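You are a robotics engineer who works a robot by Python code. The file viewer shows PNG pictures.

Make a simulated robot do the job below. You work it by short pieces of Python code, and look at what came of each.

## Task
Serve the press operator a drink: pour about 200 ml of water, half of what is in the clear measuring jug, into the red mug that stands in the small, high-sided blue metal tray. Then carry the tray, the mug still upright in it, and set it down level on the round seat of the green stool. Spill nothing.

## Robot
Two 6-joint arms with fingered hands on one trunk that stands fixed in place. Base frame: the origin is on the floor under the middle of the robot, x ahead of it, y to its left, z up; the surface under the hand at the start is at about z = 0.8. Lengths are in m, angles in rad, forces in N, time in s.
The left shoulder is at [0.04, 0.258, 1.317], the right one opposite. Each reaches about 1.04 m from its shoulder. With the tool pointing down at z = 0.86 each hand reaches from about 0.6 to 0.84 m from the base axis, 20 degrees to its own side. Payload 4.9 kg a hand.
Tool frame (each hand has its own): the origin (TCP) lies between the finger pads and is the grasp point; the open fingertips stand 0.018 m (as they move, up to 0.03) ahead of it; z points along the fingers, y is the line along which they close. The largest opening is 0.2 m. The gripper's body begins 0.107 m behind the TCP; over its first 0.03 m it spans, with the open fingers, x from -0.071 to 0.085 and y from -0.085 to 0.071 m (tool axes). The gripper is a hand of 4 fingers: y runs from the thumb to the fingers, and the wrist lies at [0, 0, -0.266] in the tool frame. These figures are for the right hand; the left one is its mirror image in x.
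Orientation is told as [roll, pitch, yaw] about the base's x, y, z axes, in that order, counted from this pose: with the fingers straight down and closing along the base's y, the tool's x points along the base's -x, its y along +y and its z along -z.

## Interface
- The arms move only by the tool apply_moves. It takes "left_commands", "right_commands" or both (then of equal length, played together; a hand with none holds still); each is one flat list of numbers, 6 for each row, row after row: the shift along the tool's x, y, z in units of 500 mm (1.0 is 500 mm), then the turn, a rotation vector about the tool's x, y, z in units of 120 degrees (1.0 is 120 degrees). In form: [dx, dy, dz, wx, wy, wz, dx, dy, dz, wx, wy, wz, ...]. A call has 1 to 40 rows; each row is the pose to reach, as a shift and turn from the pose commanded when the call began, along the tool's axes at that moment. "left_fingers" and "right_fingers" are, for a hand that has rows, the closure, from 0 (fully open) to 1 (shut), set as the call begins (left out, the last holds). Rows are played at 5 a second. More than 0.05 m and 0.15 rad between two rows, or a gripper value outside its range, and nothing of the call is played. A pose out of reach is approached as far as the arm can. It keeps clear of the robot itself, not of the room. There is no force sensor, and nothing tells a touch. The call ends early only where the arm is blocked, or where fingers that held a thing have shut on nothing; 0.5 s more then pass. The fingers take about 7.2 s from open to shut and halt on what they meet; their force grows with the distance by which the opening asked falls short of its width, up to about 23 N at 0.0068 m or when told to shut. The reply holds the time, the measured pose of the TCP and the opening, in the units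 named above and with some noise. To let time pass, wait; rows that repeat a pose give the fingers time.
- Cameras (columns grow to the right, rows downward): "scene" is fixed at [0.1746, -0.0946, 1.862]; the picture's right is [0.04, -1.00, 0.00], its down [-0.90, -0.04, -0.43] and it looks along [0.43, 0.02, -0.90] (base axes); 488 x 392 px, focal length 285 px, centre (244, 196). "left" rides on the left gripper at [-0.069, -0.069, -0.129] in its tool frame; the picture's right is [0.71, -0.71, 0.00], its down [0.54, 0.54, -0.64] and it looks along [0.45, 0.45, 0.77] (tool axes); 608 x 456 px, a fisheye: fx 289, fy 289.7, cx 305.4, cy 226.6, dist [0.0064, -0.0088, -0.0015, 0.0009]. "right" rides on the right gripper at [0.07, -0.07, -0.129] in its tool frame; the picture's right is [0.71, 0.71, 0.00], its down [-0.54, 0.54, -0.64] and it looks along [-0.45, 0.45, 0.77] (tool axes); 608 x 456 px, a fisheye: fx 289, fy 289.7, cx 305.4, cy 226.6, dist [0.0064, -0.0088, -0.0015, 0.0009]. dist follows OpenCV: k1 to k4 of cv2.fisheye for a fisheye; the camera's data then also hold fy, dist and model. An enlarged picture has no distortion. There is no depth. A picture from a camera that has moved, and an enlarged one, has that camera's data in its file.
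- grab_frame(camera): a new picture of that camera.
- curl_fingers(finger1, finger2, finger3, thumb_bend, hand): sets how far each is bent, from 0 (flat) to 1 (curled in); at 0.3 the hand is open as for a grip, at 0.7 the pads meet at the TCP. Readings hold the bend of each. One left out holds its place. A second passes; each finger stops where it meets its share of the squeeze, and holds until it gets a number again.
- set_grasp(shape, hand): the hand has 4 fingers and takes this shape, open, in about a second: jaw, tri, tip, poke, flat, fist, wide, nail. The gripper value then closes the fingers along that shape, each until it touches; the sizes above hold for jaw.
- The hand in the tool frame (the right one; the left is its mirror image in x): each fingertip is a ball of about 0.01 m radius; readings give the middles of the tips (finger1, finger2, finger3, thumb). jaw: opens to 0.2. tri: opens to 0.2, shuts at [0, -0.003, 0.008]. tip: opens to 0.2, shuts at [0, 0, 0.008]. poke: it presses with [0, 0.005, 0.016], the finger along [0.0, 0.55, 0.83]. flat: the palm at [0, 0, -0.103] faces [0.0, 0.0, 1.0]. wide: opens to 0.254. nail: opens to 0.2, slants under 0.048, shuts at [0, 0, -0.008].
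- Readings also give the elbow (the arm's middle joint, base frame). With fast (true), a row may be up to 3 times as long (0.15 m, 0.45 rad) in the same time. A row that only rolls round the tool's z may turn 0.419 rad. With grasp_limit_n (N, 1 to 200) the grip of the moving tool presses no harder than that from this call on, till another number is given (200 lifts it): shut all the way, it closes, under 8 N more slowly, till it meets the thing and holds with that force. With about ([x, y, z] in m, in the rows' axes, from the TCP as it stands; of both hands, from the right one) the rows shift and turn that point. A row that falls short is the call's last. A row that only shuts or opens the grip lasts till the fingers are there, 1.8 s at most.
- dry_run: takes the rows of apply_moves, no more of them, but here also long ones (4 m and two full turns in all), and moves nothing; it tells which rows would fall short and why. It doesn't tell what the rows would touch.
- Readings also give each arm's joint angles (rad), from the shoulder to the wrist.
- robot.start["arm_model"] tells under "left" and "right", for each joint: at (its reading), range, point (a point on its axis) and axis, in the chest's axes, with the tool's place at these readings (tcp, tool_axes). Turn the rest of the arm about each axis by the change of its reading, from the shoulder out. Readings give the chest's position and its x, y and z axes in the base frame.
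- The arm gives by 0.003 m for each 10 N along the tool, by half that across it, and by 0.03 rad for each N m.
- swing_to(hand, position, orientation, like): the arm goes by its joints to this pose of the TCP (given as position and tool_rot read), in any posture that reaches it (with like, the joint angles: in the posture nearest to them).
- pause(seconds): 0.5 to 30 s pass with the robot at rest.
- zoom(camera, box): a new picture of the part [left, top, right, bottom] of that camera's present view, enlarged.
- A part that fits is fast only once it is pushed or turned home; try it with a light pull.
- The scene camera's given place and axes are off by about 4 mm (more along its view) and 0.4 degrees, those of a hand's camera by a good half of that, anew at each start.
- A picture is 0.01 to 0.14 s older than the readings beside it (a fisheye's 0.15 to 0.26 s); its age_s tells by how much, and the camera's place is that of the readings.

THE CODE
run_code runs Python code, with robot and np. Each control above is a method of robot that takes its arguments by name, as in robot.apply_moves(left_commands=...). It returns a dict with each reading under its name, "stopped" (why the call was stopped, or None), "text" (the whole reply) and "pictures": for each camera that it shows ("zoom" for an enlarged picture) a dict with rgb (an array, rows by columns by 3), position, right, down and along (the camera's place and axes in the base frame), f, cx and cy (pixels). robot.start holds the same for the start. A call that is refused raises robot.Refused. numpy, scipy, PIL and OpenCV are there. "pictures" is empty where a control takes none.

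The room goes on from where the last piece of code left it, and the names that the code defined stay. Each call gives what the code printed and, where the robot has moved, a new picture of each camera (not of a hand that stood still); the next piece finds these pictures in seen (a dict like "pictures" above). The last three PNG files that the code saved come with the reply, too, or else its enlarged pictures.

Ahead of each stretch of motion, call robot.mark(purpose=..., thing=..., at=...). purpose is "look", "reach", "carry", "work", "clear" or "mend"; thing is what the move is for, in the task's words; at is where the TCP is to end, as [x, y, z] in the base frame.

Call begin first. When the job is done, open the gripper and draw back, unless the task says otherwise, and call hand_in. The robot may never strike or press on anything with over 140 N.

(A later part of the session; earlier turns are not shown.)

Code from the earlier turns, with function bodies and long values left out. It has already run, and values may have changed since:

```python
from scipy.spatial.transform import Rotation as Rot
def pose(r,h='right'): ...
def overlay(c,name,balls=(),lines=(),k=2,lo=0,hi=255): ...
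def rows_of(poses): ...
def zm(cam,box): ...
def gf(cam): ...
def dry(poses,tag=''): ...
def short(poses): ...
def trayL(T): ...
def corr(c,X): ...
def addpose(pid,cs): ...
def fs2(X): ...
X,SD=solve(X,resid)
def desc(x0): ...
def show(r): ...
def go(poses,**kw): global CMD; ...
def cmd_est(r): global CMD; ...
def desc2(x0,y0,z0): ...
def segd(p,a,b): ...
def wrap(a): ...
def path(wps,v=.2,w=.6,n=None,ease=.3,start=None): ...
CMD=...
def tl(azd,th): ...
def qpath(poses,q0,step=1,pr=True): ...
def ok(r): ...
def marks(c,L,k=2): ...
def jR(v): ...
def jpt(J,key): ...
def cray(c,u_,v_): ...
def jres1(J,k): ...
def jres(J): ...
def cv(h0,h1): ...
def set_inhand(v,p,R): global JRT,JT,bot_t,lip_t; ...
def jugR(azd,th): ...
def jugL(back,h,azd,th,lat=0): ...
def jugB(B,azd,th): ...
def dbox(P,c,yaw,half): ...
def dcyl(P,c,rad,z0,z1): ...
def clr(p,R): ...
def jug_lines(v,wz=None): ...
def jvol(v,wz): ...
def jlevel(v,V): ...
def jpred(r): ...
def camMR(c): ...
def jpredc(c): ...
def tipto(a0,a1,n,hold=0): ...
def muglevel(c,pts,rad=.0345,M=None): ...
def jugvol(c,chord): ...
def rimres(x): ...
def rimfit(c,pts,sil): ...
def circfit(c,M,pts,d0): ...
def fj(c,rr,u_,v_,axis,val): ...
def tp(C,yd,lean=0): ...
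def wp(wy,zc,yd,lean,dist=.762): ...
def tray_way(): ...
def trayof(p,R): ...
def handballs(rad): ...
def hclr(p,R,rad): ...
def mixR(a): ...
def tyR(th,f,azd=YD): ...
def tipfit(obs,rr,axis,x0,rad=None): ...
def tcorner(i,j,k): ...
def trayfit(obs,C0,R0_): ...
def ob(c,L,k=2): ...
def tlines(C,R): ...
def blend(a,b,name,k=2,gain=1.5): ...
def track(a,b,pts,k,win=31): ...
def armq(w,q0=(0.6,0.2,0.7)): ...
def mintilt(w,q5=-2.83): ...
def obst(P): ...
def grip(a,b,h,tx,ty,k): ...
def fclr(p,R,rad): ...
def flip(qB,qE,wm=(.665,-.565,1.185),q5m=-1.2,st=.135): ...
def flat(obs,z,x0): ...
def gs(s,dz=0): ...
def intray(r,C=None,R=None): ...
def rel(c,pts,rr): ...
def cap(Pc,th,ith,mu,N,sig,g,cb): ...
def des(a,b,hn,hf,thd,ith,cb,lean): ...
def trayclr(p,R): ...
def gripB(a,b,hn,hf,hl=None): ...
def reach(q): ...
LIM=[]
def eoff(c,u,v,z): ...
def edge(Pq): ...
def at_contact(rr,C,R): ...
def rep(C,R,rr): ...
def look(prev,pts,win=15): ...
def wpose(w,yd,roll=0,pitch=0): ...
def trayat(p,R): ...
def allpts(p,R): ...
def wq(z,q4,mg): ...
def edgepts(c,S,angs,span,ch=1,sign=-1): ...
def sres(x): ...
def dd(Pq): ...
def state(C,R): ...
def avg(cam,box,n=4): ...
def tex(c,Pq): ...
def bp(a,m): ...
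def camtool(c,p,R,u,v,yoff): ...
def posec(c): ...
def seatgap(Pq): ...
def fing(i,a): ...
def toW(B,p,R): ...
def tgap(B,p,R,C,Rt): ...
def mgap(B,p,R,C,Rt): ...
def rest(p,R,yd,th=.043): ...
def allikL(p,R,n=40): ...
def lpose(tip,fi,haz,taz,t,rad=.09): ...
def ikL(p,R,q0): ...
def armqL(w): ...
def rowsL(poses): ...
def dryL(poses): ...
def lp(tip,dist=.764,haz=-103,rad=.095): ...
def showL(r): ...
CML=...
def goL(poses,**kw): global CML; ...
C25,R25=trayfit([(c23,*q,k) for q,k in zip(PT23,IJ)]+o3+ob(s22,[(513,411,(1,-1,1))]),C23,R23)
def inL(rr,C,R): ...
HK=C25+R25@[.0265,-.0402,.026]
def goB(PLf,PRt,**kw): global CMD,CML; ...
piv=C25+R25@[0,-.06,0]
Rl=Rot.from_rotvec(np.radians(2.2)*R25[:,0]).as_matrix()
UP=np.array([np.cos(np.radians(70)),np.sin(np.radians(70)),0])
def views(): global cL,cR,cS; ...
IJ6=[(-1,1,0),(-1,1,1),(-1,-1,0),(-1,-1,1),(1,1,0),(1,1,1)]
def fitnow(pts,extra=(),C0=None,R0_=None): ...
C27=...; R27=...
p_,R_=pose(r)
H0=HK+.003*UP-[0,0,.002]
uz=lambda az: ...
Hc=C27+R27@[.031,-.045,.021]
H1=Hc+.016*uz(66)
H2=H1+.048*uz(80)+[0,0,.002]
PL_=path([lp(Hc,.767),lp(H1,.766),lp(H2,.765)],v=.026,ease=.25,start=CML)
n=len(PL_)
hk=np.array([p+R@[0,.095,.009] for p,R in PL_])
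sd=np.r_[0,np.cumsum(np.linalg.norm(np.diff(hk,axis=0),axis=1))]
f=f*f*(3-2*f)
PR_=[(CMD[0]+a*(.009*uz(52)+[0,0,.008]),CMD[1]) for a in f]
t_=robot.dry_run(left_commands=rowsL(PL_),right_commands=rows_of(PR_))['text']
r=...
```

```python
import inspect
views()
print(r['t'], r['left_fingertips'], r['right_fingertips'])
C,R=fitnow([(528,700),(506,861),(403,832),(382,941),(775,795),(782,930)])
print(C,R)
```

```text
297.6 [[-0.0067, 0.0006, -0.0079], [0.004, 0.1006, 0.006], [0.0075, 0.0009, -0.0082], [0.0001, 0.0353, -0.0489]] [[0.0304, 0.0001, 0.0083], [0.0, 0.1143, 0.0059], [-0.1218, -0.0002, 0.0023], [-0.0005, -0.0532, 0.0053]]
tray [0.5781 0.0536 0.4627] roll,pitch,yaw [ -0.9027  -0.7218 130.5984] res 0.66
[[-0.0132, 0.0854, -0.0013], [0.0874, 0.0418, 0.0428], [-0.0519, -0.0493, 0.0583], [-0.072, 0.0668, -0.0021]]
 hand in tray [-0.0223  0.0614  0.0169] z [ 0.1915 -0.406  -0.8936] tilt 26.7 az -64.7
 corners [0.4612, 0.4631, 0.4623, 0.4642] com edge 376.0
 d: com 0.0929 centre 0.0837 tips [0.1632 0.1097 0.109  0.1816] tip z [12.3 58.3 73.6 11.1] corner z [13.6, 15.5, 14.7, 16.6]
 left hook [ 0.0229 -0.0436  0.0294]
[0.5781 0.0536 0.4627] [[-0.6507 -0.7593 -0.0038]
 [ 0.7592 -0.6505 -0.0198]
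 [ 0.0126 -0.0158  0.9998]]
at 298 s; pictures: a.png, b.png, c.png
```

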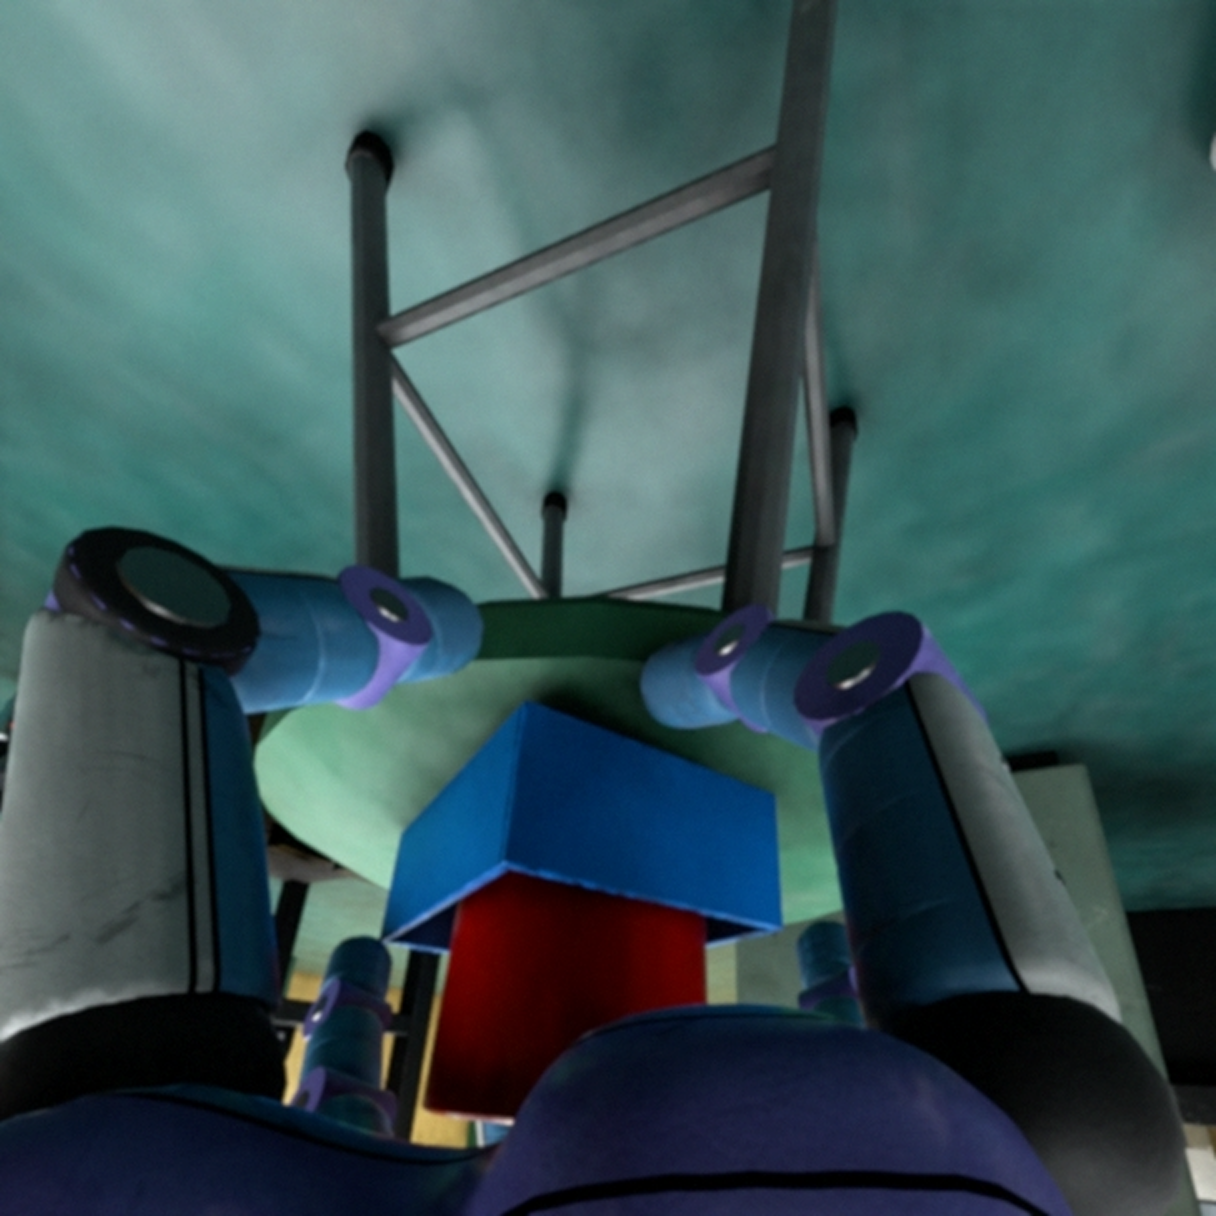

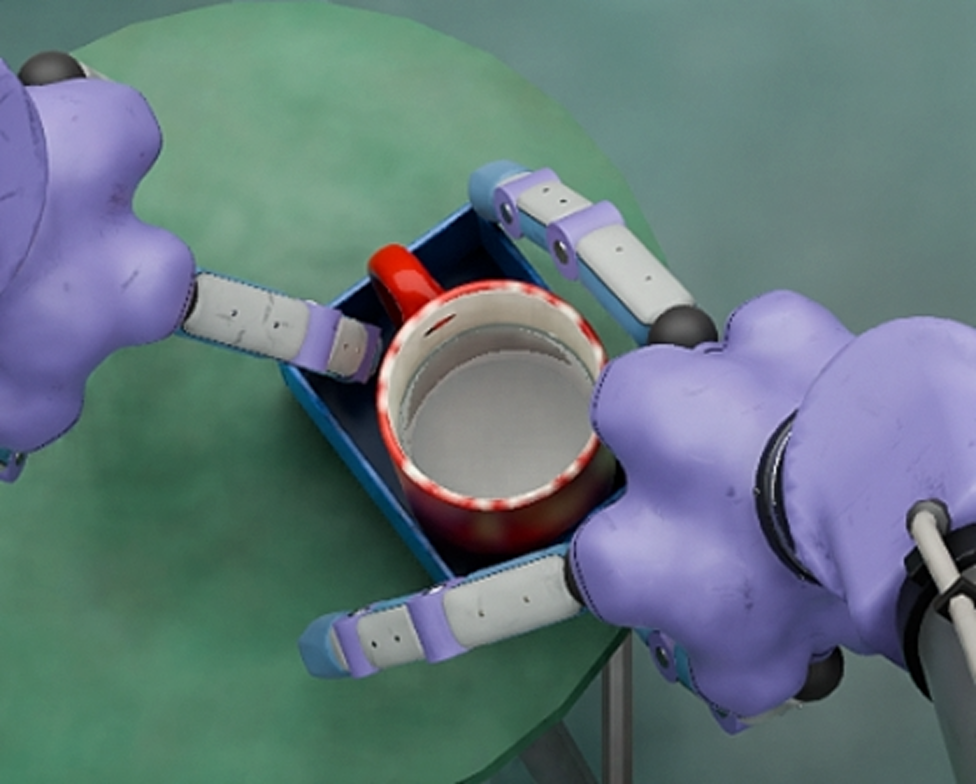

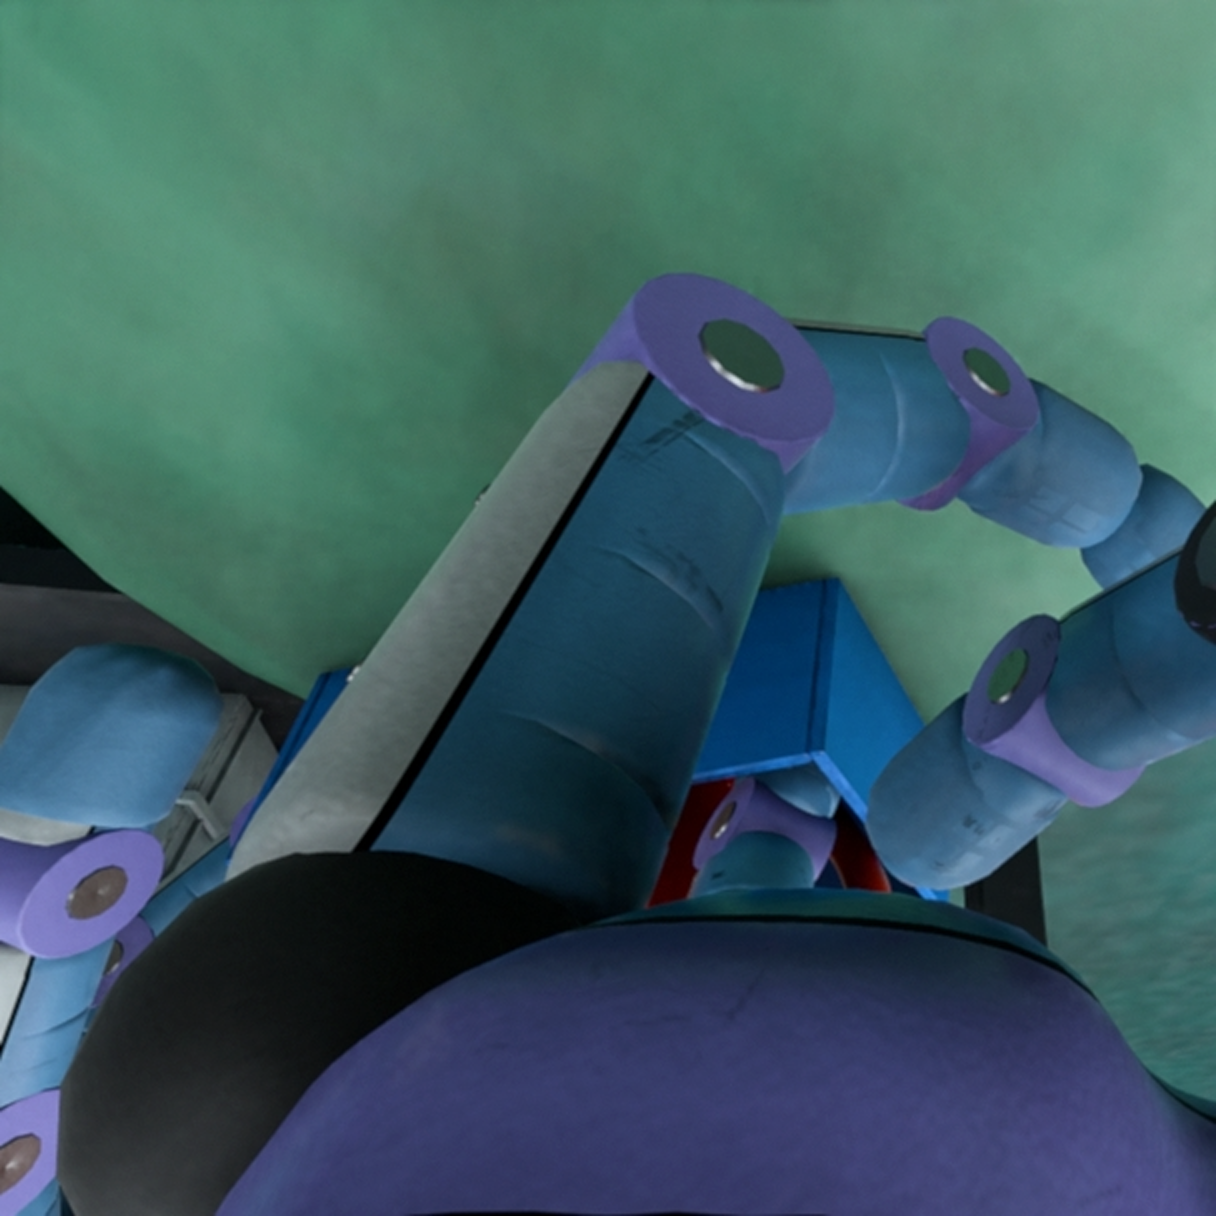

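```python
C30,R30=C.copy(),R.copy()
H3=H2+.064*uz(83)+[0,0,.002]
PLf=path([lp(H3,.765)],v=.03,start=CML)
n=len(PLf);print(n,PLf[-1][0])
p0,Rr=CMD
PRt=path([(p0-.02*uz(72)+[0,0,.01],Rr),(p0-.05*uz(72)+[0,0,.05],Rr),(p0-.06*uz(72)+[0,0,.16],Rr)],n=n,start=CMD)
print(robot.dry_run(left_commands=rowsL(PLf),right_commands=rows_of(PRt))['text'])
try: print(qpath(PRt))
except Exception as e: print(e)
print(r['right_elbow'] if 'right_elbow' in r else r.keys())
c=gf('scene');overlay(c,'a.png',k=2,hi=255)
```

```text
16 [0.6208 0.2602 0.5019]
right hand would fall short: row 4, 5, 6, 7, 8, 9, 10, 11, 12, 13, 14, 15, 16 (row 4: the arm would meet the robot's body; short by 0.012 m and 0.0 rad; no clear posture reaches the last pose from here; it does with the tool turned by [0.07, 0.227, 0.122] rad about the base axes)
left fingertips at the last pose, as now bent (base frame): [[0.613, 0.262, 0.508], [0.604, 0.162, 0.496], [0.626, 0.259, 0.511], [0.603, 0.228, 0.55]]
right fingertips at the last pose, as now bent (base frame): [[0.503, -0.069, 0.619], [0.47, 0.035, 0.665], [0.63, -0.012, 0.681], [0.554, -0.101, 0.617]]
qpath() missing 1 required positional argument: 'q0'
[0.2259, -0.1891, 1.001]
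at 298 s; pictures: scene, a.png
```

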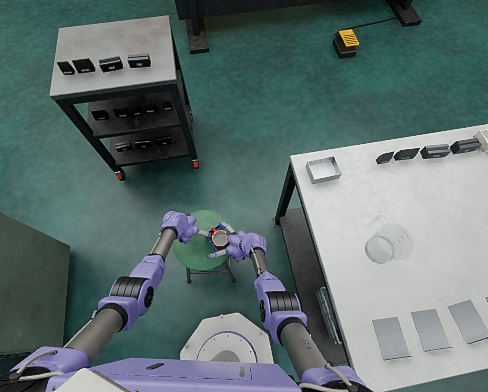

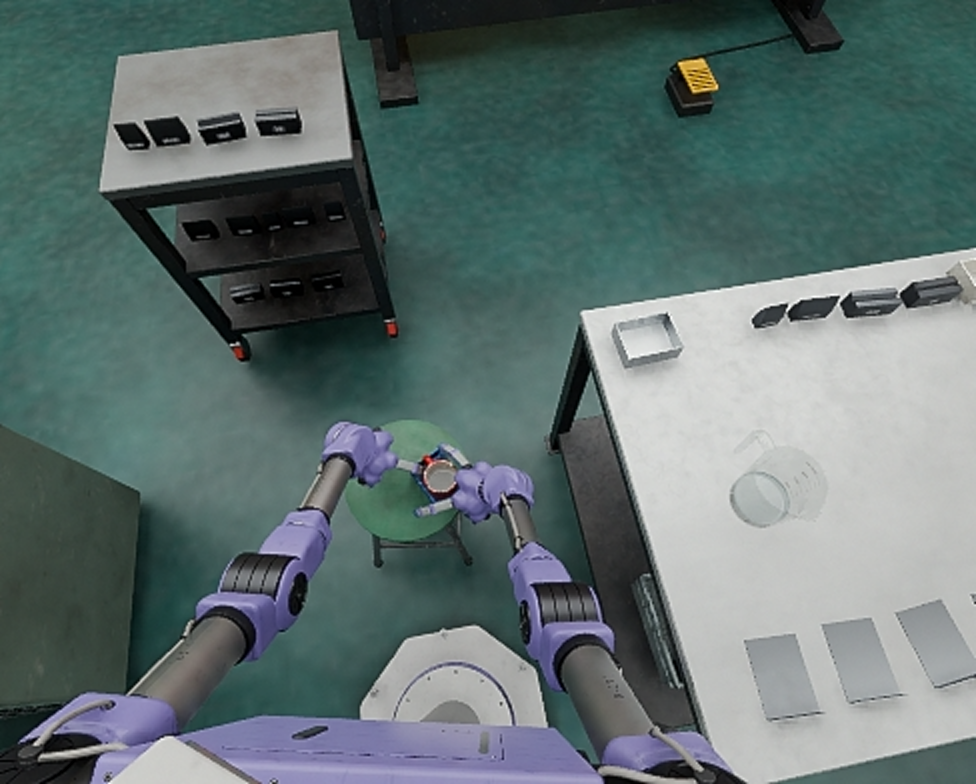

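```python
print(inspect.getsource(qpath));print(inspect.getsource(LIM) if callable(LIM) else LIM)
q0=np.array(r['right_joint angles'])
for wp in ([(0,-.02,.004),(.005,-.06,.025),(.035,-.085,.09),(.06,-.09,.17)],[(0,-.02,.002),(.005,-.065,.02),(.03,-.09,.08),(.06,-.095,.16)]):
    PRt=path([(p0+np.array(w),Rr) for w in wp],n=n,start=CMD)
    Q=qpath(PRt,q0);Q=np.array(Q)
    print(np.round(np.c_[Q[:,:4],[LIM(q[0]) for q in Q]],3))
    print(robot.dry_run(left_commands=rowsL(PLf),right_commands=rows_of(PRt))['text'])
    B=np.vstack([fing(0,.0304),fing(1,.1143),fing(2,.1218),fing(3,.0532)])
    print([(round(tgap(B,p,R,C30,R30)*1000),round(mgap(B,p,R,C30,R30)*1000)) for p,R in [CMD]+PRt])
    print([(round(tgap(B,p,R,C30+pl-CML[0],R30)*1000),round(mgap(B,p,R,C30+pl-CML[0],R30)*1000)) for (p,R),(pl,_) in zip(PRt,PLf)])
    print('wrist',PRt[-1][0]-.266*Rr[:,2])
```

```text
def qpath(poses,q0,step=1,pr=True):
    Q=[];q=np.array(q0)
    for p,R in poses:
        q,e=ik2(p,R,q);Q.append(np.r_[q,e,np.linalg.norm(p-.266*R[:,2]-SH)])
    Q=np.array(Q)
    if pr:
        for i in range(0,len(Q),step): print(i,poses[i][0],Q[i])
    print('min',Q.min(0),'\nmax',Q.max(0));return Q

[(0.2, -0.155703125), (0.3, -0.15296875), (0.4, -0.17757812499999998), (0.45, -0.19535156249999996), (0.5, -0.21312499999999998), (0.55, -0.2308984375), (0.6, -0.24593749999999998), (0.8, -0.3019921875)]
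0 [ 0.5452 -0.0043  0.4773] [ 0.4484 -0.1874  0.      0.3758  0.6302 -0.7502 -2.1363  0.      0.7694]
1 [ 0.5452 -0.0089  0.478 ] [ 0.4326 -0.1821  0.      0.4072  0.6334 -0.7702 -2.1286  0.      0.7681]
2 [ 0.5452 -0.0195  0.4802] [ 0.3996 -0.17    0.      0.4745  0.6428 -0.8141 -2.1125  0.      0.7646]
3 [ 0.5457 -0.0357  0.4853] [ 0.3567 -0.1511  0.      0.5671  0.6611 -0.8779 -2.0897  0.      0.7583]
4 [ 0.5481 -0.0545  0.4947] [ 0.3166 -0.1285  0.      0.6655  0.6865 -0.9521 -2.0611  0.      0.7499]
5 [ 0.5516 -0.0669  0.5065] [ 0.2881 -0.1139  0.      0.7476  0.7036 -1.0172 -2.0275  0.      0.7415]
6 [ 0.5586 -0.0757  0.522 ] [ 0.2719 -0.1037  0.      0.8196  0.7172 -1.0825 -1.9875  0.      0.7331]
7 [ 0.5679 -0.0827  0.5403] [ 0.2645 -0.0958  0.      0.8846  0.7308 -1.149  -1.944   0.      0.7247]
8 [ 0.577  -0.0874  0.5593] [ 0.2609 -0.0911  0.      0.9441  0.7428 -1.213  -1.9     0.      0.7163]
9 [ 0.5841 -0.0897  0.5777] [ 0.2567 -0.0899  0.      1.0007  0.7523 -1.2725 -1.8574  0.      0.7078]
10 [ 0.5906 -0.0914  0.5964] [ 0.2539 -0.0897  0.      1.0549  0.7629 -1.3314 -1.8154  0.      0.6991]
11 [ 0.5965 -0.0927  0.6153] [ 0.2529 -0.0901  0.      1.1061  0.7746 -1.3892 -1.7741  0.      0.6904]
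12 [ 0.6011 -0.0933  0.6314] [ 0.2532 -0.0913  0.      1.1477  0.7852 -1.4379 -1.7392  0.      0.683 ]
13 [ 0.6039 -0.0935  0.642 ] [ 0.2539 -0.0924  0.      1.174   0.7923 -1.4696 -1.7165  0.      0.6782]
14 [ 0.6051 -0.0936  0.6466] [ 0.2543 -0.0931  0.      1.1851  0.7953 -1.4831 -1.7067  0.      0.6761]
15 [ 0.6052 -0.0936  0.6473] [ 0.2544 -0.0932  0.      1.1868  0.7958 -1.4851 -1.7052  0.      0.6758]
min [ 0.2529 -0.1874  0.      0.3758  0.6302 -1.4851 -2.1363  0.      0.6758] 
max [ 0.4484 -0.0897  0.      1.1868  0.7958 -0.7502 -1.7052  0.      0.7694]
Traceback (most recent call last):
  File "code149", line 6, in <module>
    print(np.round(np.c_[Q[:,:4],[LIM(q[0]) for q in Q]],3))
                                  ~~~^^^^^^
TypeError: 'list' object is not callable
at 298 s; pictures: none, as the robot has not moved
```

```python
for wp in ([(0,-.02,.004),(.0,-.06,.025),(.01,-.085,.09),(.02,-.09,.17)],):
    PRt=path([(p0+np.array(w),Rr) for w in wp],n=n,start=CMD)
    Q=qpath(PRt,q0,step=3)
    print(robot.dry_run(left_commands=rowsL(PLf),right_commands=rows_of(PRt))['text'])
    B=np.vstack([fing(0,.0304),fing(1,.1143),fing(2,.1218),fing(3,.0532)])
    print([(round(tgap(B,p,R,C30,R30)*1000),round(mgap(B,p,R,C30,R30)*1000)) for p,R in [CMD]+PRt])
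    print([(round(tgap(B,p,R,C30+pl-CML[0],R30)*1000),round(mgap(B,p,R,C30+pl-CML[0],R30)*1000)) for (p,R),(pl,_) in zip(PRt,PLf)])
    print('wrist',PRt[-1][0]-.266*Rr[:,2],'cam',PRt[-1][0]+Rr@[.07,-.07,-.129])
```

```text
0 [ 0.5452 -0.0043  0.4773] [ 0.4485 -0.1874  0.      0.3756  0.6301 -0.7501 -2.1364  0.      0.7694]
3 [ 0.5452 -0.0343  0.4848] [ 0.3577 -0.1528  0.      0.5633  0.6591 -0.8741 -2.0906  0.      0.7586]
6 [ 0.5471 -0.075   0.5205] [ 0.2337 -0.107   0.      0.8669  0.7132 -1.0931 -1.9804  0.      0.7271]
9 [ 0.5567 -0.0897  0.578 ] [ 0.1685 -0.0958  0.      1.1155  0.7511 -1.3052 -1.839   0.      0.6887]
12 [ 0.5635 -0.0934  0.6316] [ 0.1398 -0.1005  0.      1.2916  0.7861 -1.4778 -1.7194  0.      0.6551]
15 [ 0.5652 -0.0936  0.6473] [ 0.1358 -0.1035  0.      1.3362  0.7971 -1.5262 -1.6857  0.      0.6458]
min [ 0.1358 -0.1874  0.      0.3756  0.6301 -1.5262 -2.1364  0.      0.6458] 
max [ 0.4485 -0.0958  0.      1.3362  0.7971 -0.7501 -1.6857  0.      0.7694]
every row is in reach
left fingertips at the last pose, as now bent (base frame): [[0.613, 0.262, 0.508], [0.604, 0.162, 0.496], [0.626, 0.259, 0.511], [0.603, 0.228, 0.55]]
right fingertips at the last pose, as now bent (base frame): [[0.541, -0.102, 0.629], [0.509, 0.002, 0.675], [0.668, -0.045, 0.691], [0.593, -0.134, 0.627]]
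[(7, 9), (8, 10), (10, 12), (17, 19), (14, 27), (14, 28), (27, 28), (42, 28), (60, 28), (77, 36), (87, 49), (98, 64), (112, 81), (124, 96), (132, 106), (136, 110), (136, 110)]
[(8, 10), (11, 13), (19, 21), (11, 29), (20, 30), (37, 35), (54, 40), (72, 46), (91, 56), (108, 69), (126, 84), (145, 101), (160, 115), (170, 125), (174, 129), (175, 130)]
wrist [ 0.5152 -0.2067  0.8827] cam [ 0.5173 -0.233   0.7158]
at 298 s; pictures: scene
```

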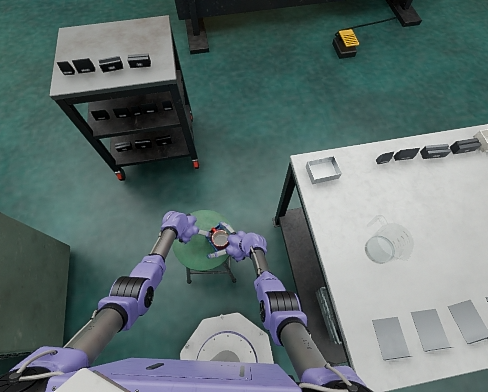

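```python
robot.mark(purpose="carry",thing="blue metal tray with the red mug, to the middle of the stool's seat",at=[float(v) for v in PLf[-1][0]])
r=goB(PLf,PRt)
cR=zm('right',[120,130,490,456]);cL=zm('left',[70,130,330,350]);cS=zm('scene',[165,200,245,280])
overlay(corr(cR,X),'a.png',k=2,hi=150);overlay(corr(cS,X),'b.png',k=2,hi=220);overlay(corr(cL,X),'c.png',k=2,hi=220)
```

```text
t 301.3 stopped None L [0.6204 0.2584 0.5015] err [-0.3827 -1.829  -0.3502] roterr [0.004  0.0049 0.0061] 
 q [0.522, 0.014, 0.0, 0.459, 0.307, -0.913, -1.6] bend [0.75, 0.36, 0.75, 1.0] tips [[-0.0067, 0.0006, -0.0079], [-0.0014, 0.0944, 0.0077], [0.0075, 0.0009, -0.0082], [0.0001, 0.0353, -0.0489]]
t 301.3 stopped None p [ 0.5644 -0.0951  0.6479] err [-0.8328 -1.5297  0.6479] roterr [ 0.0011  0.0003 -0.0003] 
 q [0.134, -0.103, 0.0, 1.339, 0.799, -1.529, -1.684] w 0.0455 bend [0.62, 0.27, 0.22, 0.5] 
 tips [[0.0304, 0.0001, 0.0083], [0.0, 0.1143, 0.0059], [-0.1218, -0.0002, 0.0023], [-0.0005, -0.0532, 0.0053]]
at 302 s; pictures: scene, right, left, a.png, b.png, c.png
```

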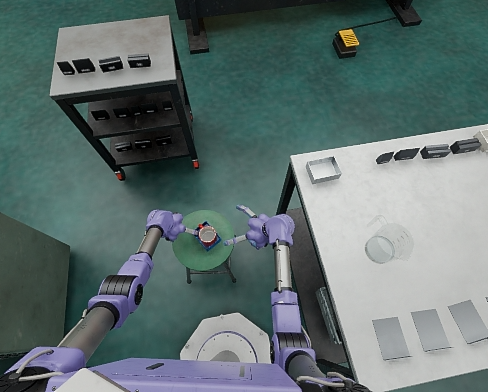

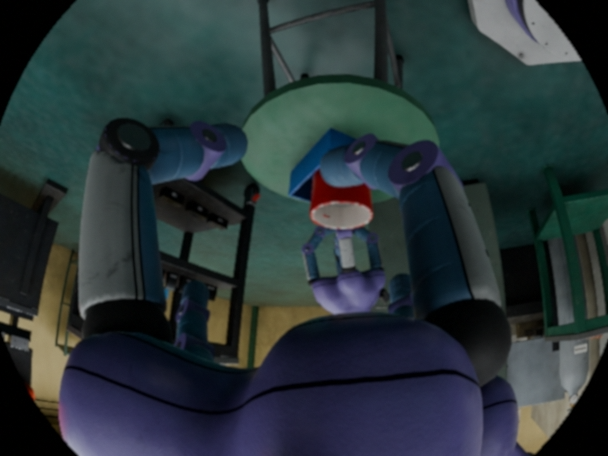

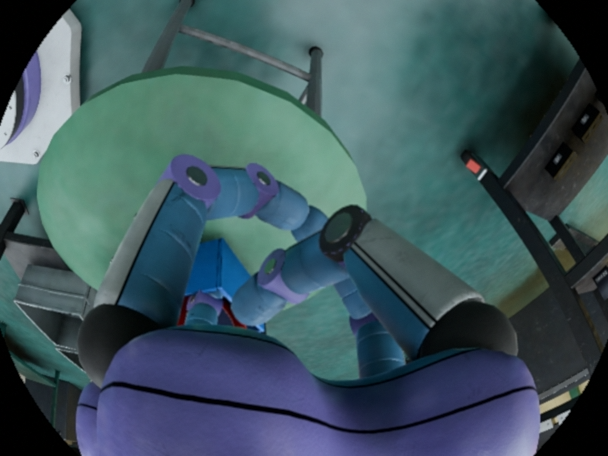

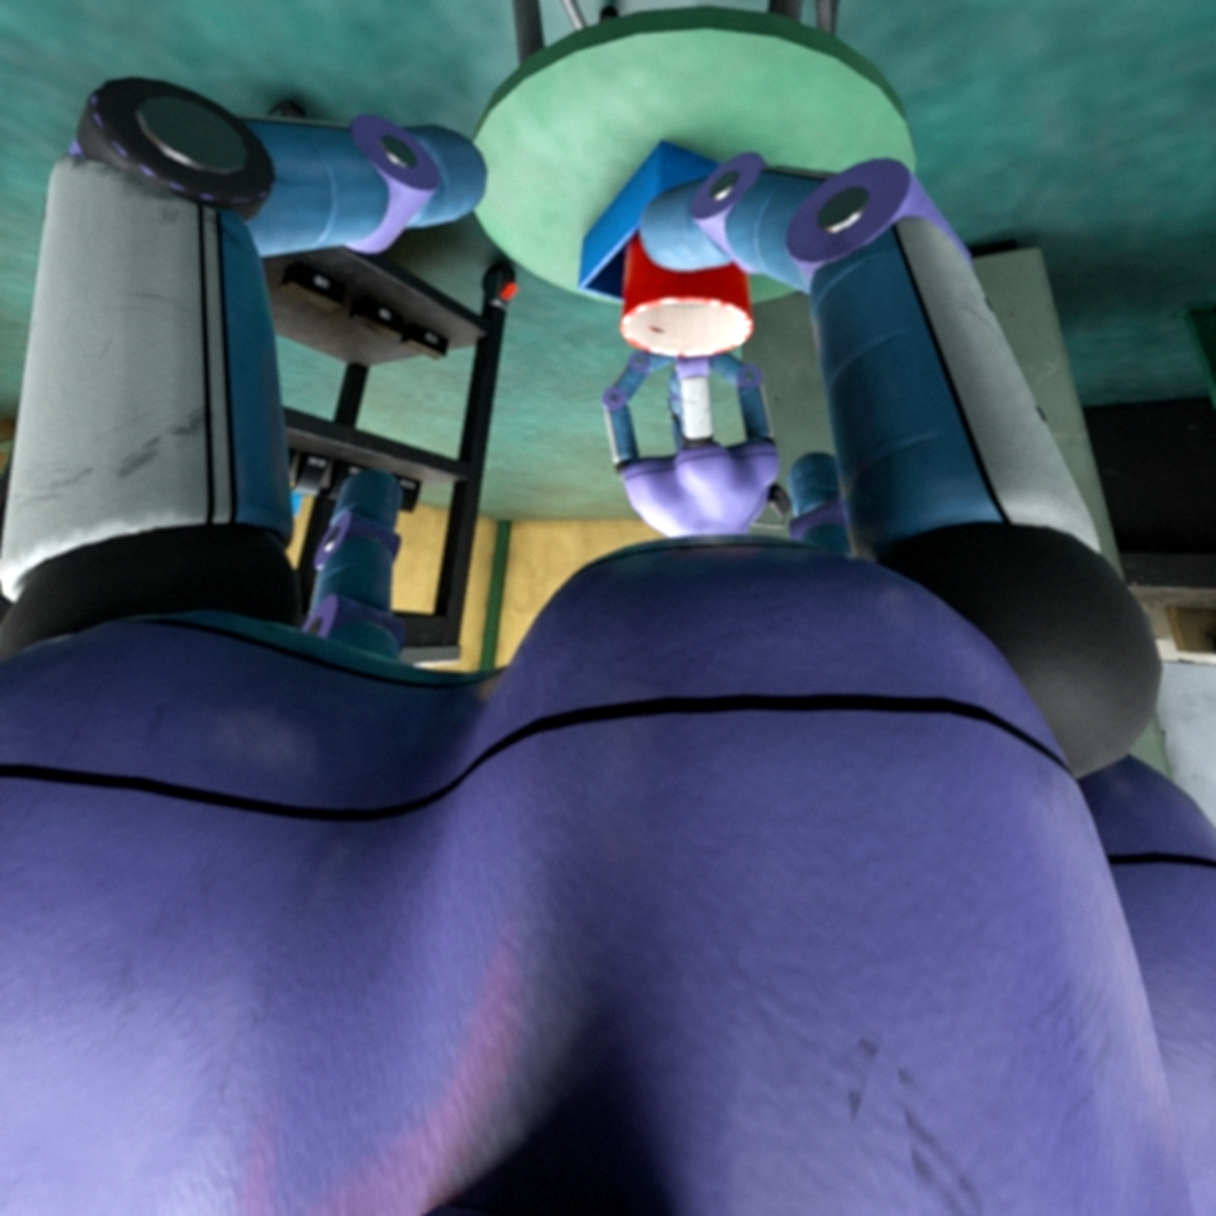

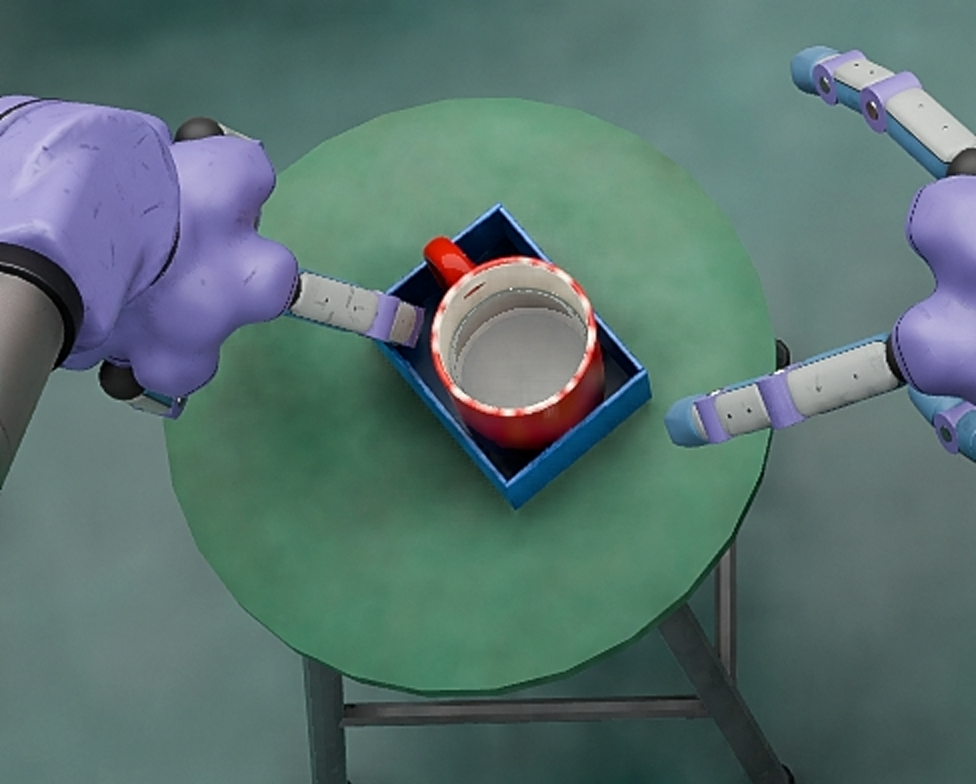

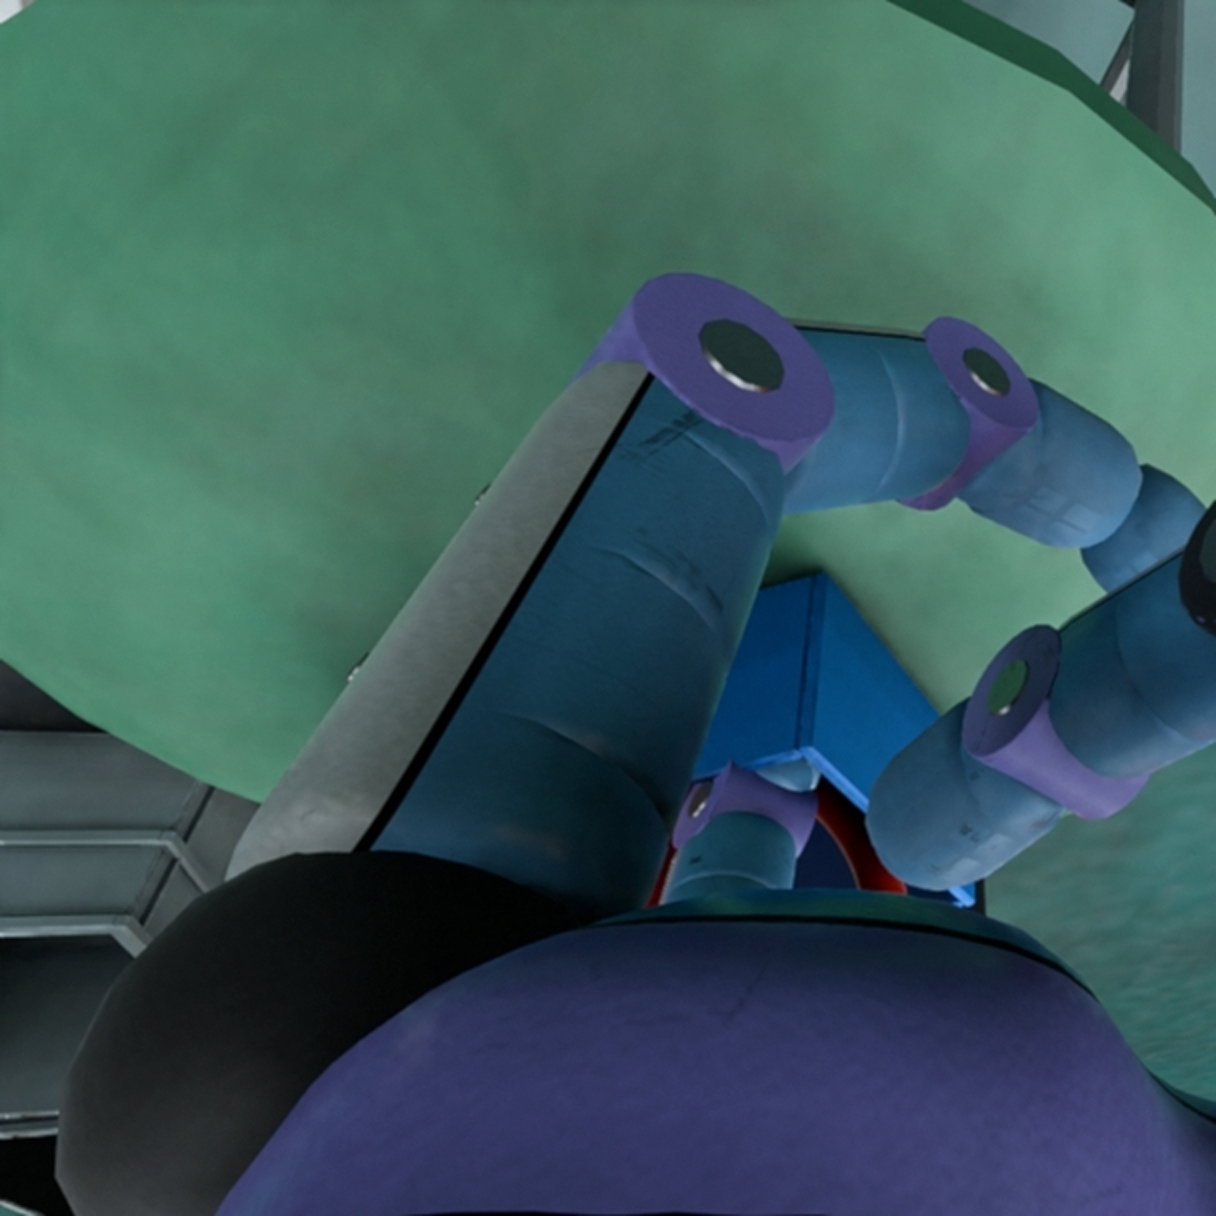

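```python
print(IJ6)
obs=[(cS,499/2,205/2,(-1,-1,1)),(cS,645/2,370/2,(-1,1,1)),(cS,651/2,396/2,(-1,1,0)),(cS,507/2,486/2,(1,1,1)),(cS,516/2,510/2,(1,1,0)),
     (cL,821/2,573/2,(1,-1,0)),(cL,805/2,748/2,(1,-1,1)),(cR,664/2,141/2,(-1,1,0)),(cR,584/2,239/2,(-1,-1,0)),(cR,581/2,288/2,(-1,-1,1))]
C31,R31=trayfit(obs,C30+[0.007,.064,0.002],R30);print(dd(C31));print(inL(r,C31,R31))
pl,Rl=pose(r,'left')
Bf=fing(1,.0944)
print(np.round(np.c_[(toW(Bf,pl,Rl)-C31)@R31,Bf[:,3]][::2],4))
```

```text
[(-1, 1, 0), (-1, 1, 1), (-1, -1, 0), (-1, -1, 1), (1, 1, 0), (1, 1, 1)]
tray [0.5872 0.1141 0.4671] roll,pitch,yaw [  0.3187  -3.4499 136.3107] res 4.04
0.0225
[[ 0.0846 -0.1223  0.0364]
 [ 0.0282 -0.0465  0.0239]
 [ 0.0727 -0.1291  0.0403]
 [ 0.0702 -0.091   0.0782]]
[[ 0.075  -0.0661  0.1424  0.015 ]
 [ 0.0668 -0.06    0.1279  0.0146]
 [ 0.0586 -0.0539  0.1135  0.0142]
 [ 0.0505 -0.0478  0.099   0.0139]
 [ 0.0423 -0.0417  0.0845  0.0135]
 [ 0.0407 -0.0416  0.0795  0.0132]
 [ 0.0375 -0.0414  0.0693  0.0127]
 [ 0.0342 -0.0412  0.0592  0.0122]
 [ 0.031  -0.0411  0.0491  0.0118]
 [ 0.0294 -0.041   0.044   0.0115]
 [ 0.0283 -0.0418  0.0388  0.0112]
 [ 0.0271 -0.0425  0.0336  0.011 ]
 [ 0.026  -0.0432  0.0284  0.0108]
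 [ 0.0248 -0.044   0.0232  0.0105]]
at 302 s; pictures: none, as the robot has not moved
```

```python
C31,R31=trayfit([o for o in obs if o[0] is not cL],C31,R31);print(dd(C31));print(inL(r,C31,R31)[1])
print(np.round(np.c_[(toW(Bf,pl,Rl)-C31)@R31,Bf[:,3]][8::3],4))
cS2=zm('scene',[182,214,226,258]);overlay(corr(cS2,X),'a.png',k=2,hi=200)
cR2=zm('right',[240,100,440,260]);overlay(corr(cR2,X),'b.png',k=2,hi=170)
cL2=zm('left',[160,225,280,345]);overlay(corr(cL2,X),'c.png',k=2,hi=200)
```

```text
tray [0.5892 0.1151 0.4651] roll,pitch,yaw [ -0.2479  -2.8511 135.4606] res 3.98
0.0214
[ 0.0296 -0.0443  0.0256]
[[ 0.0429 -0.0399  0.0865  0.0135]
 [ 0.0398 -0.0396  0.0763  0.013 ]
 [ 0.0351 -0.0393  0.0611  0.0122]
 [ 0.0304 -0.039   0.0459  0.0115]
 [ 0.0293 -0.0397  0.0406  0.0112]
 [ 0.0277 -0.0407  0.0328  0.0109]
 [ 0.0261 -0.0418  0.0249  0.0105]]
at 302 s; pictures: a.png, b.png, c.png
```

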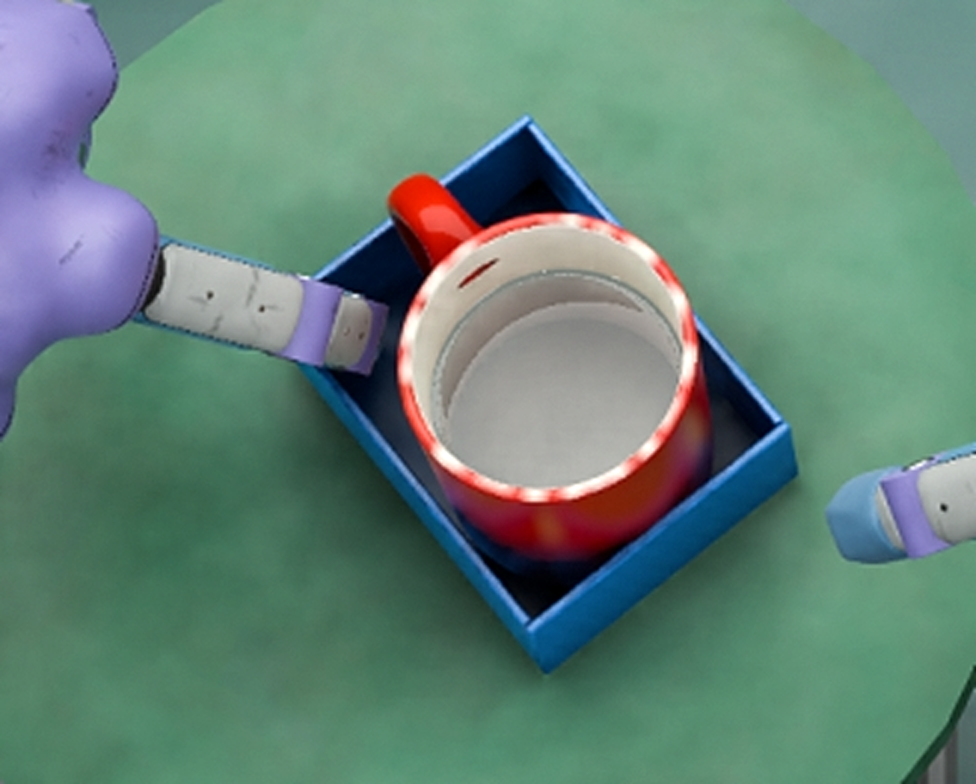

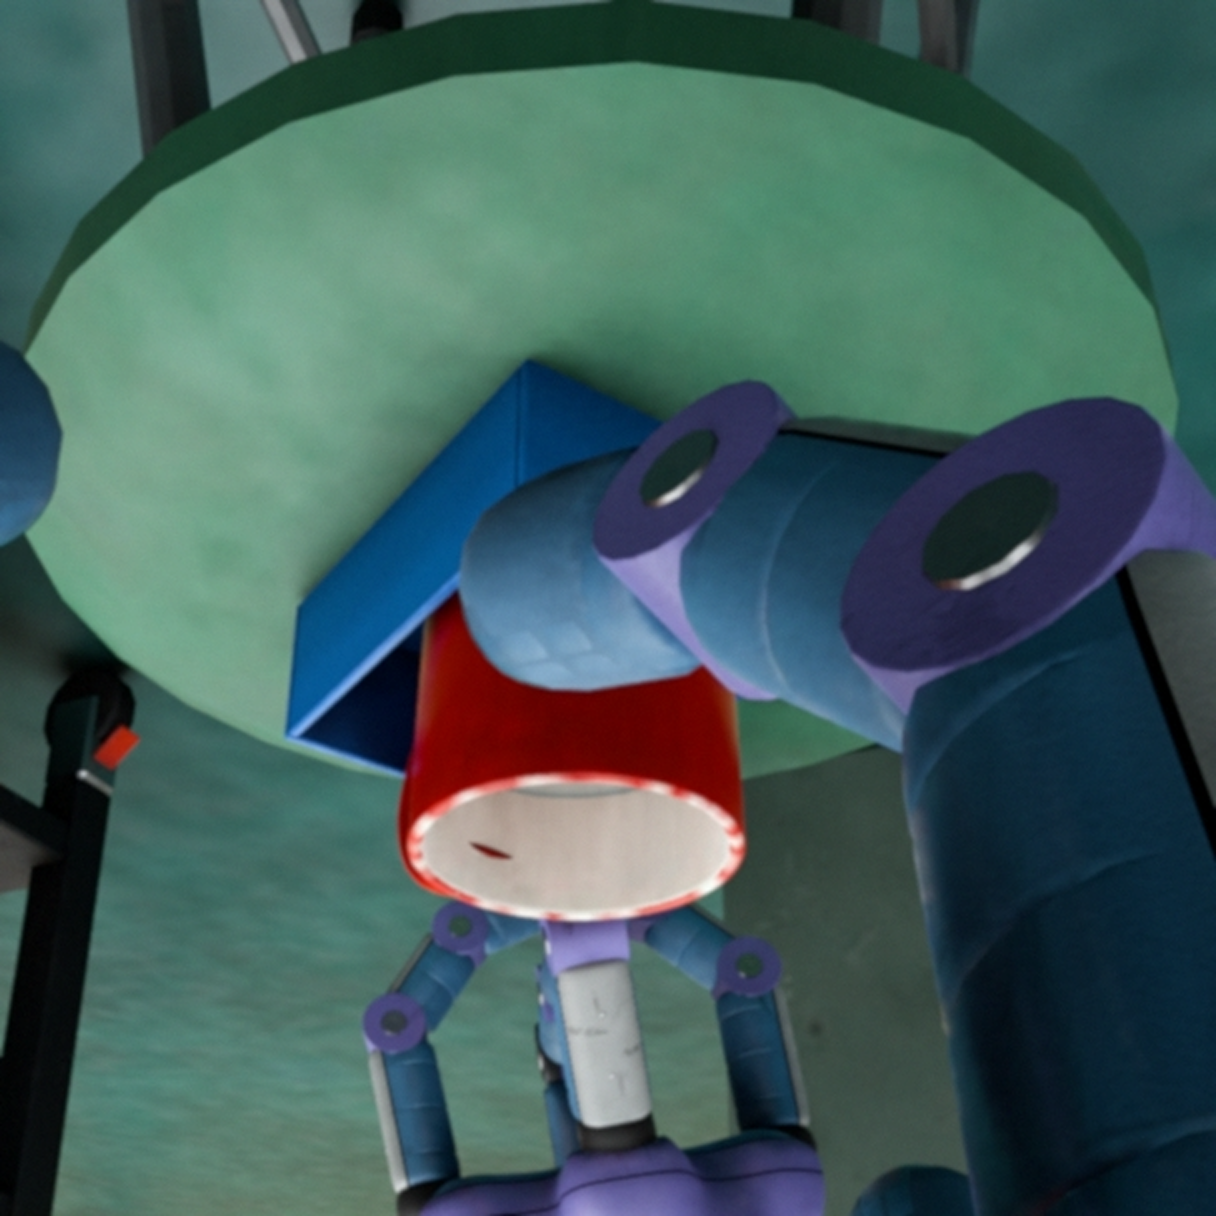

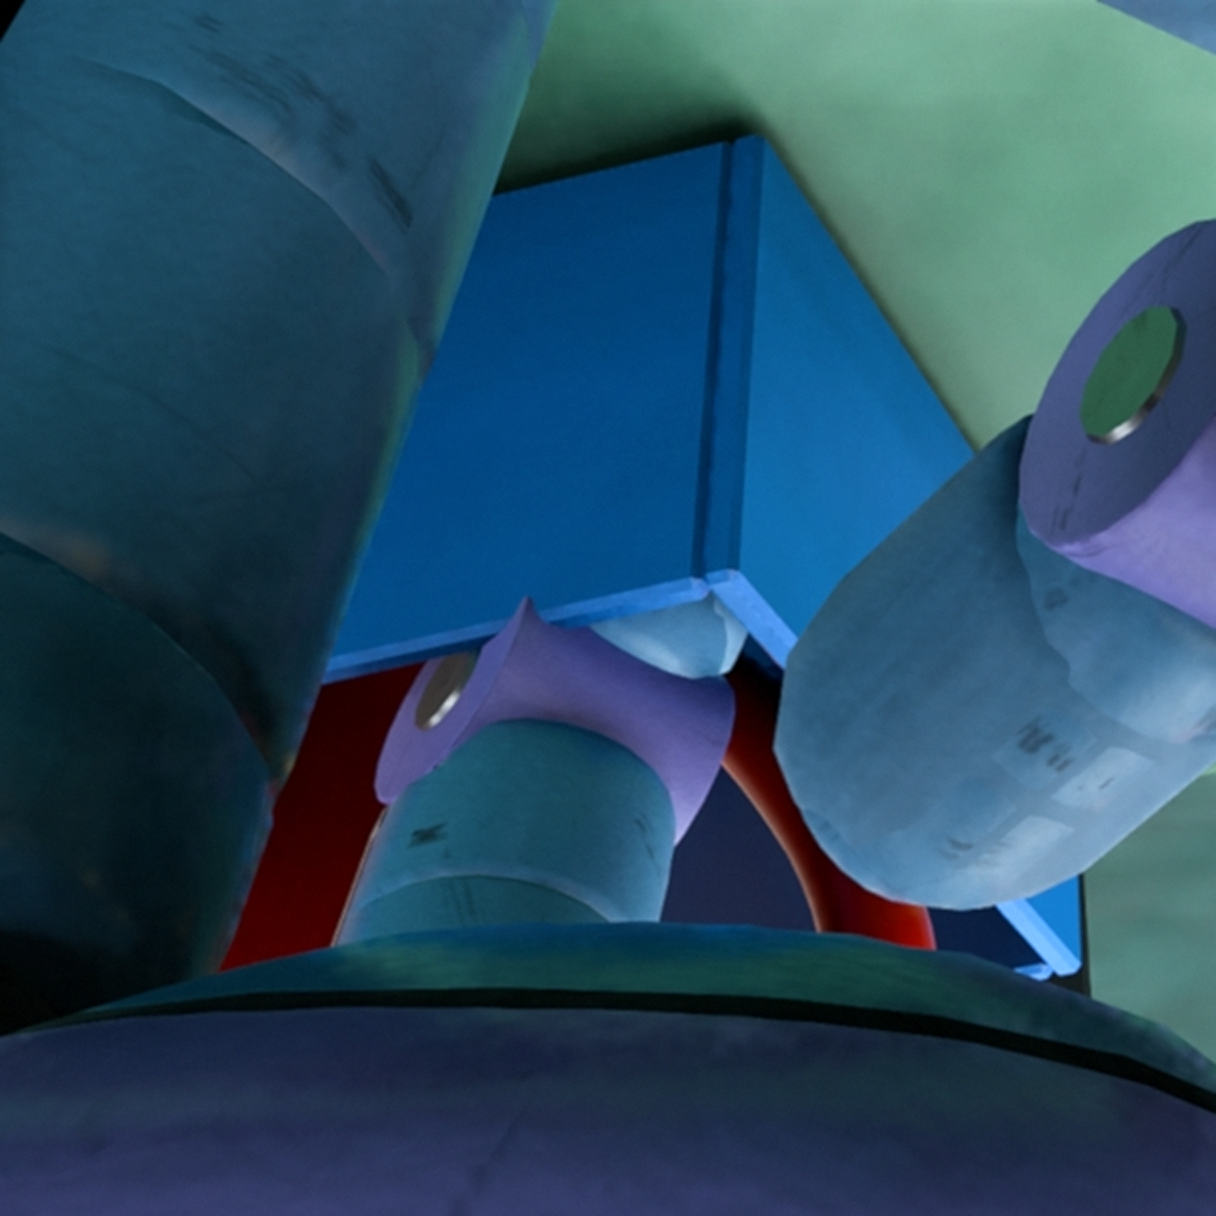

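```python
pl0,Rl0=CML[0].copy(),CML[1].copy()
W=[(pl0+[0.001,-.0035,.004],Rl0),(pl0+[0.001,-.0035,.035],Rl0),(pl0+[0.0,.012,.075],Rl0)]
PL1=path(W,v=.06,start=CML)
t=dryL(PL1);print(len(PL1),t)
if 'every row' in t:
    robot.mark(purpose="clear",thing="blue metal tray",at=[float(v) for v in PL1[-1][0]])
    r=goL(PL1)
    cS=zm('scene',[165,200,245,280]);overlay(corr(cS,X),'b.png',k=2,hi=220)
```

```text
10 every row is in reach
t 304.2 stopped None L [0.6221 0.2714 0.5763] err [ 1.3173 -0.829  -0.5502] roterr [ 0.0032 -0.0031  0.0003] 
 q [0.332, 0.037, 0.0, 0.969, 0.438, -1.288, -1.477] bend [0.75, 0.36, 0.75, 1.0] tips [[-0.0067, 0.0006, -0.0079], [0.0016, 0.094, 0.0082], [0.0075, 0.0009, -0.0082], [0.0006, 0.0352, -0.0484]]
at 304 s; pictures: scene, left, b.png
```

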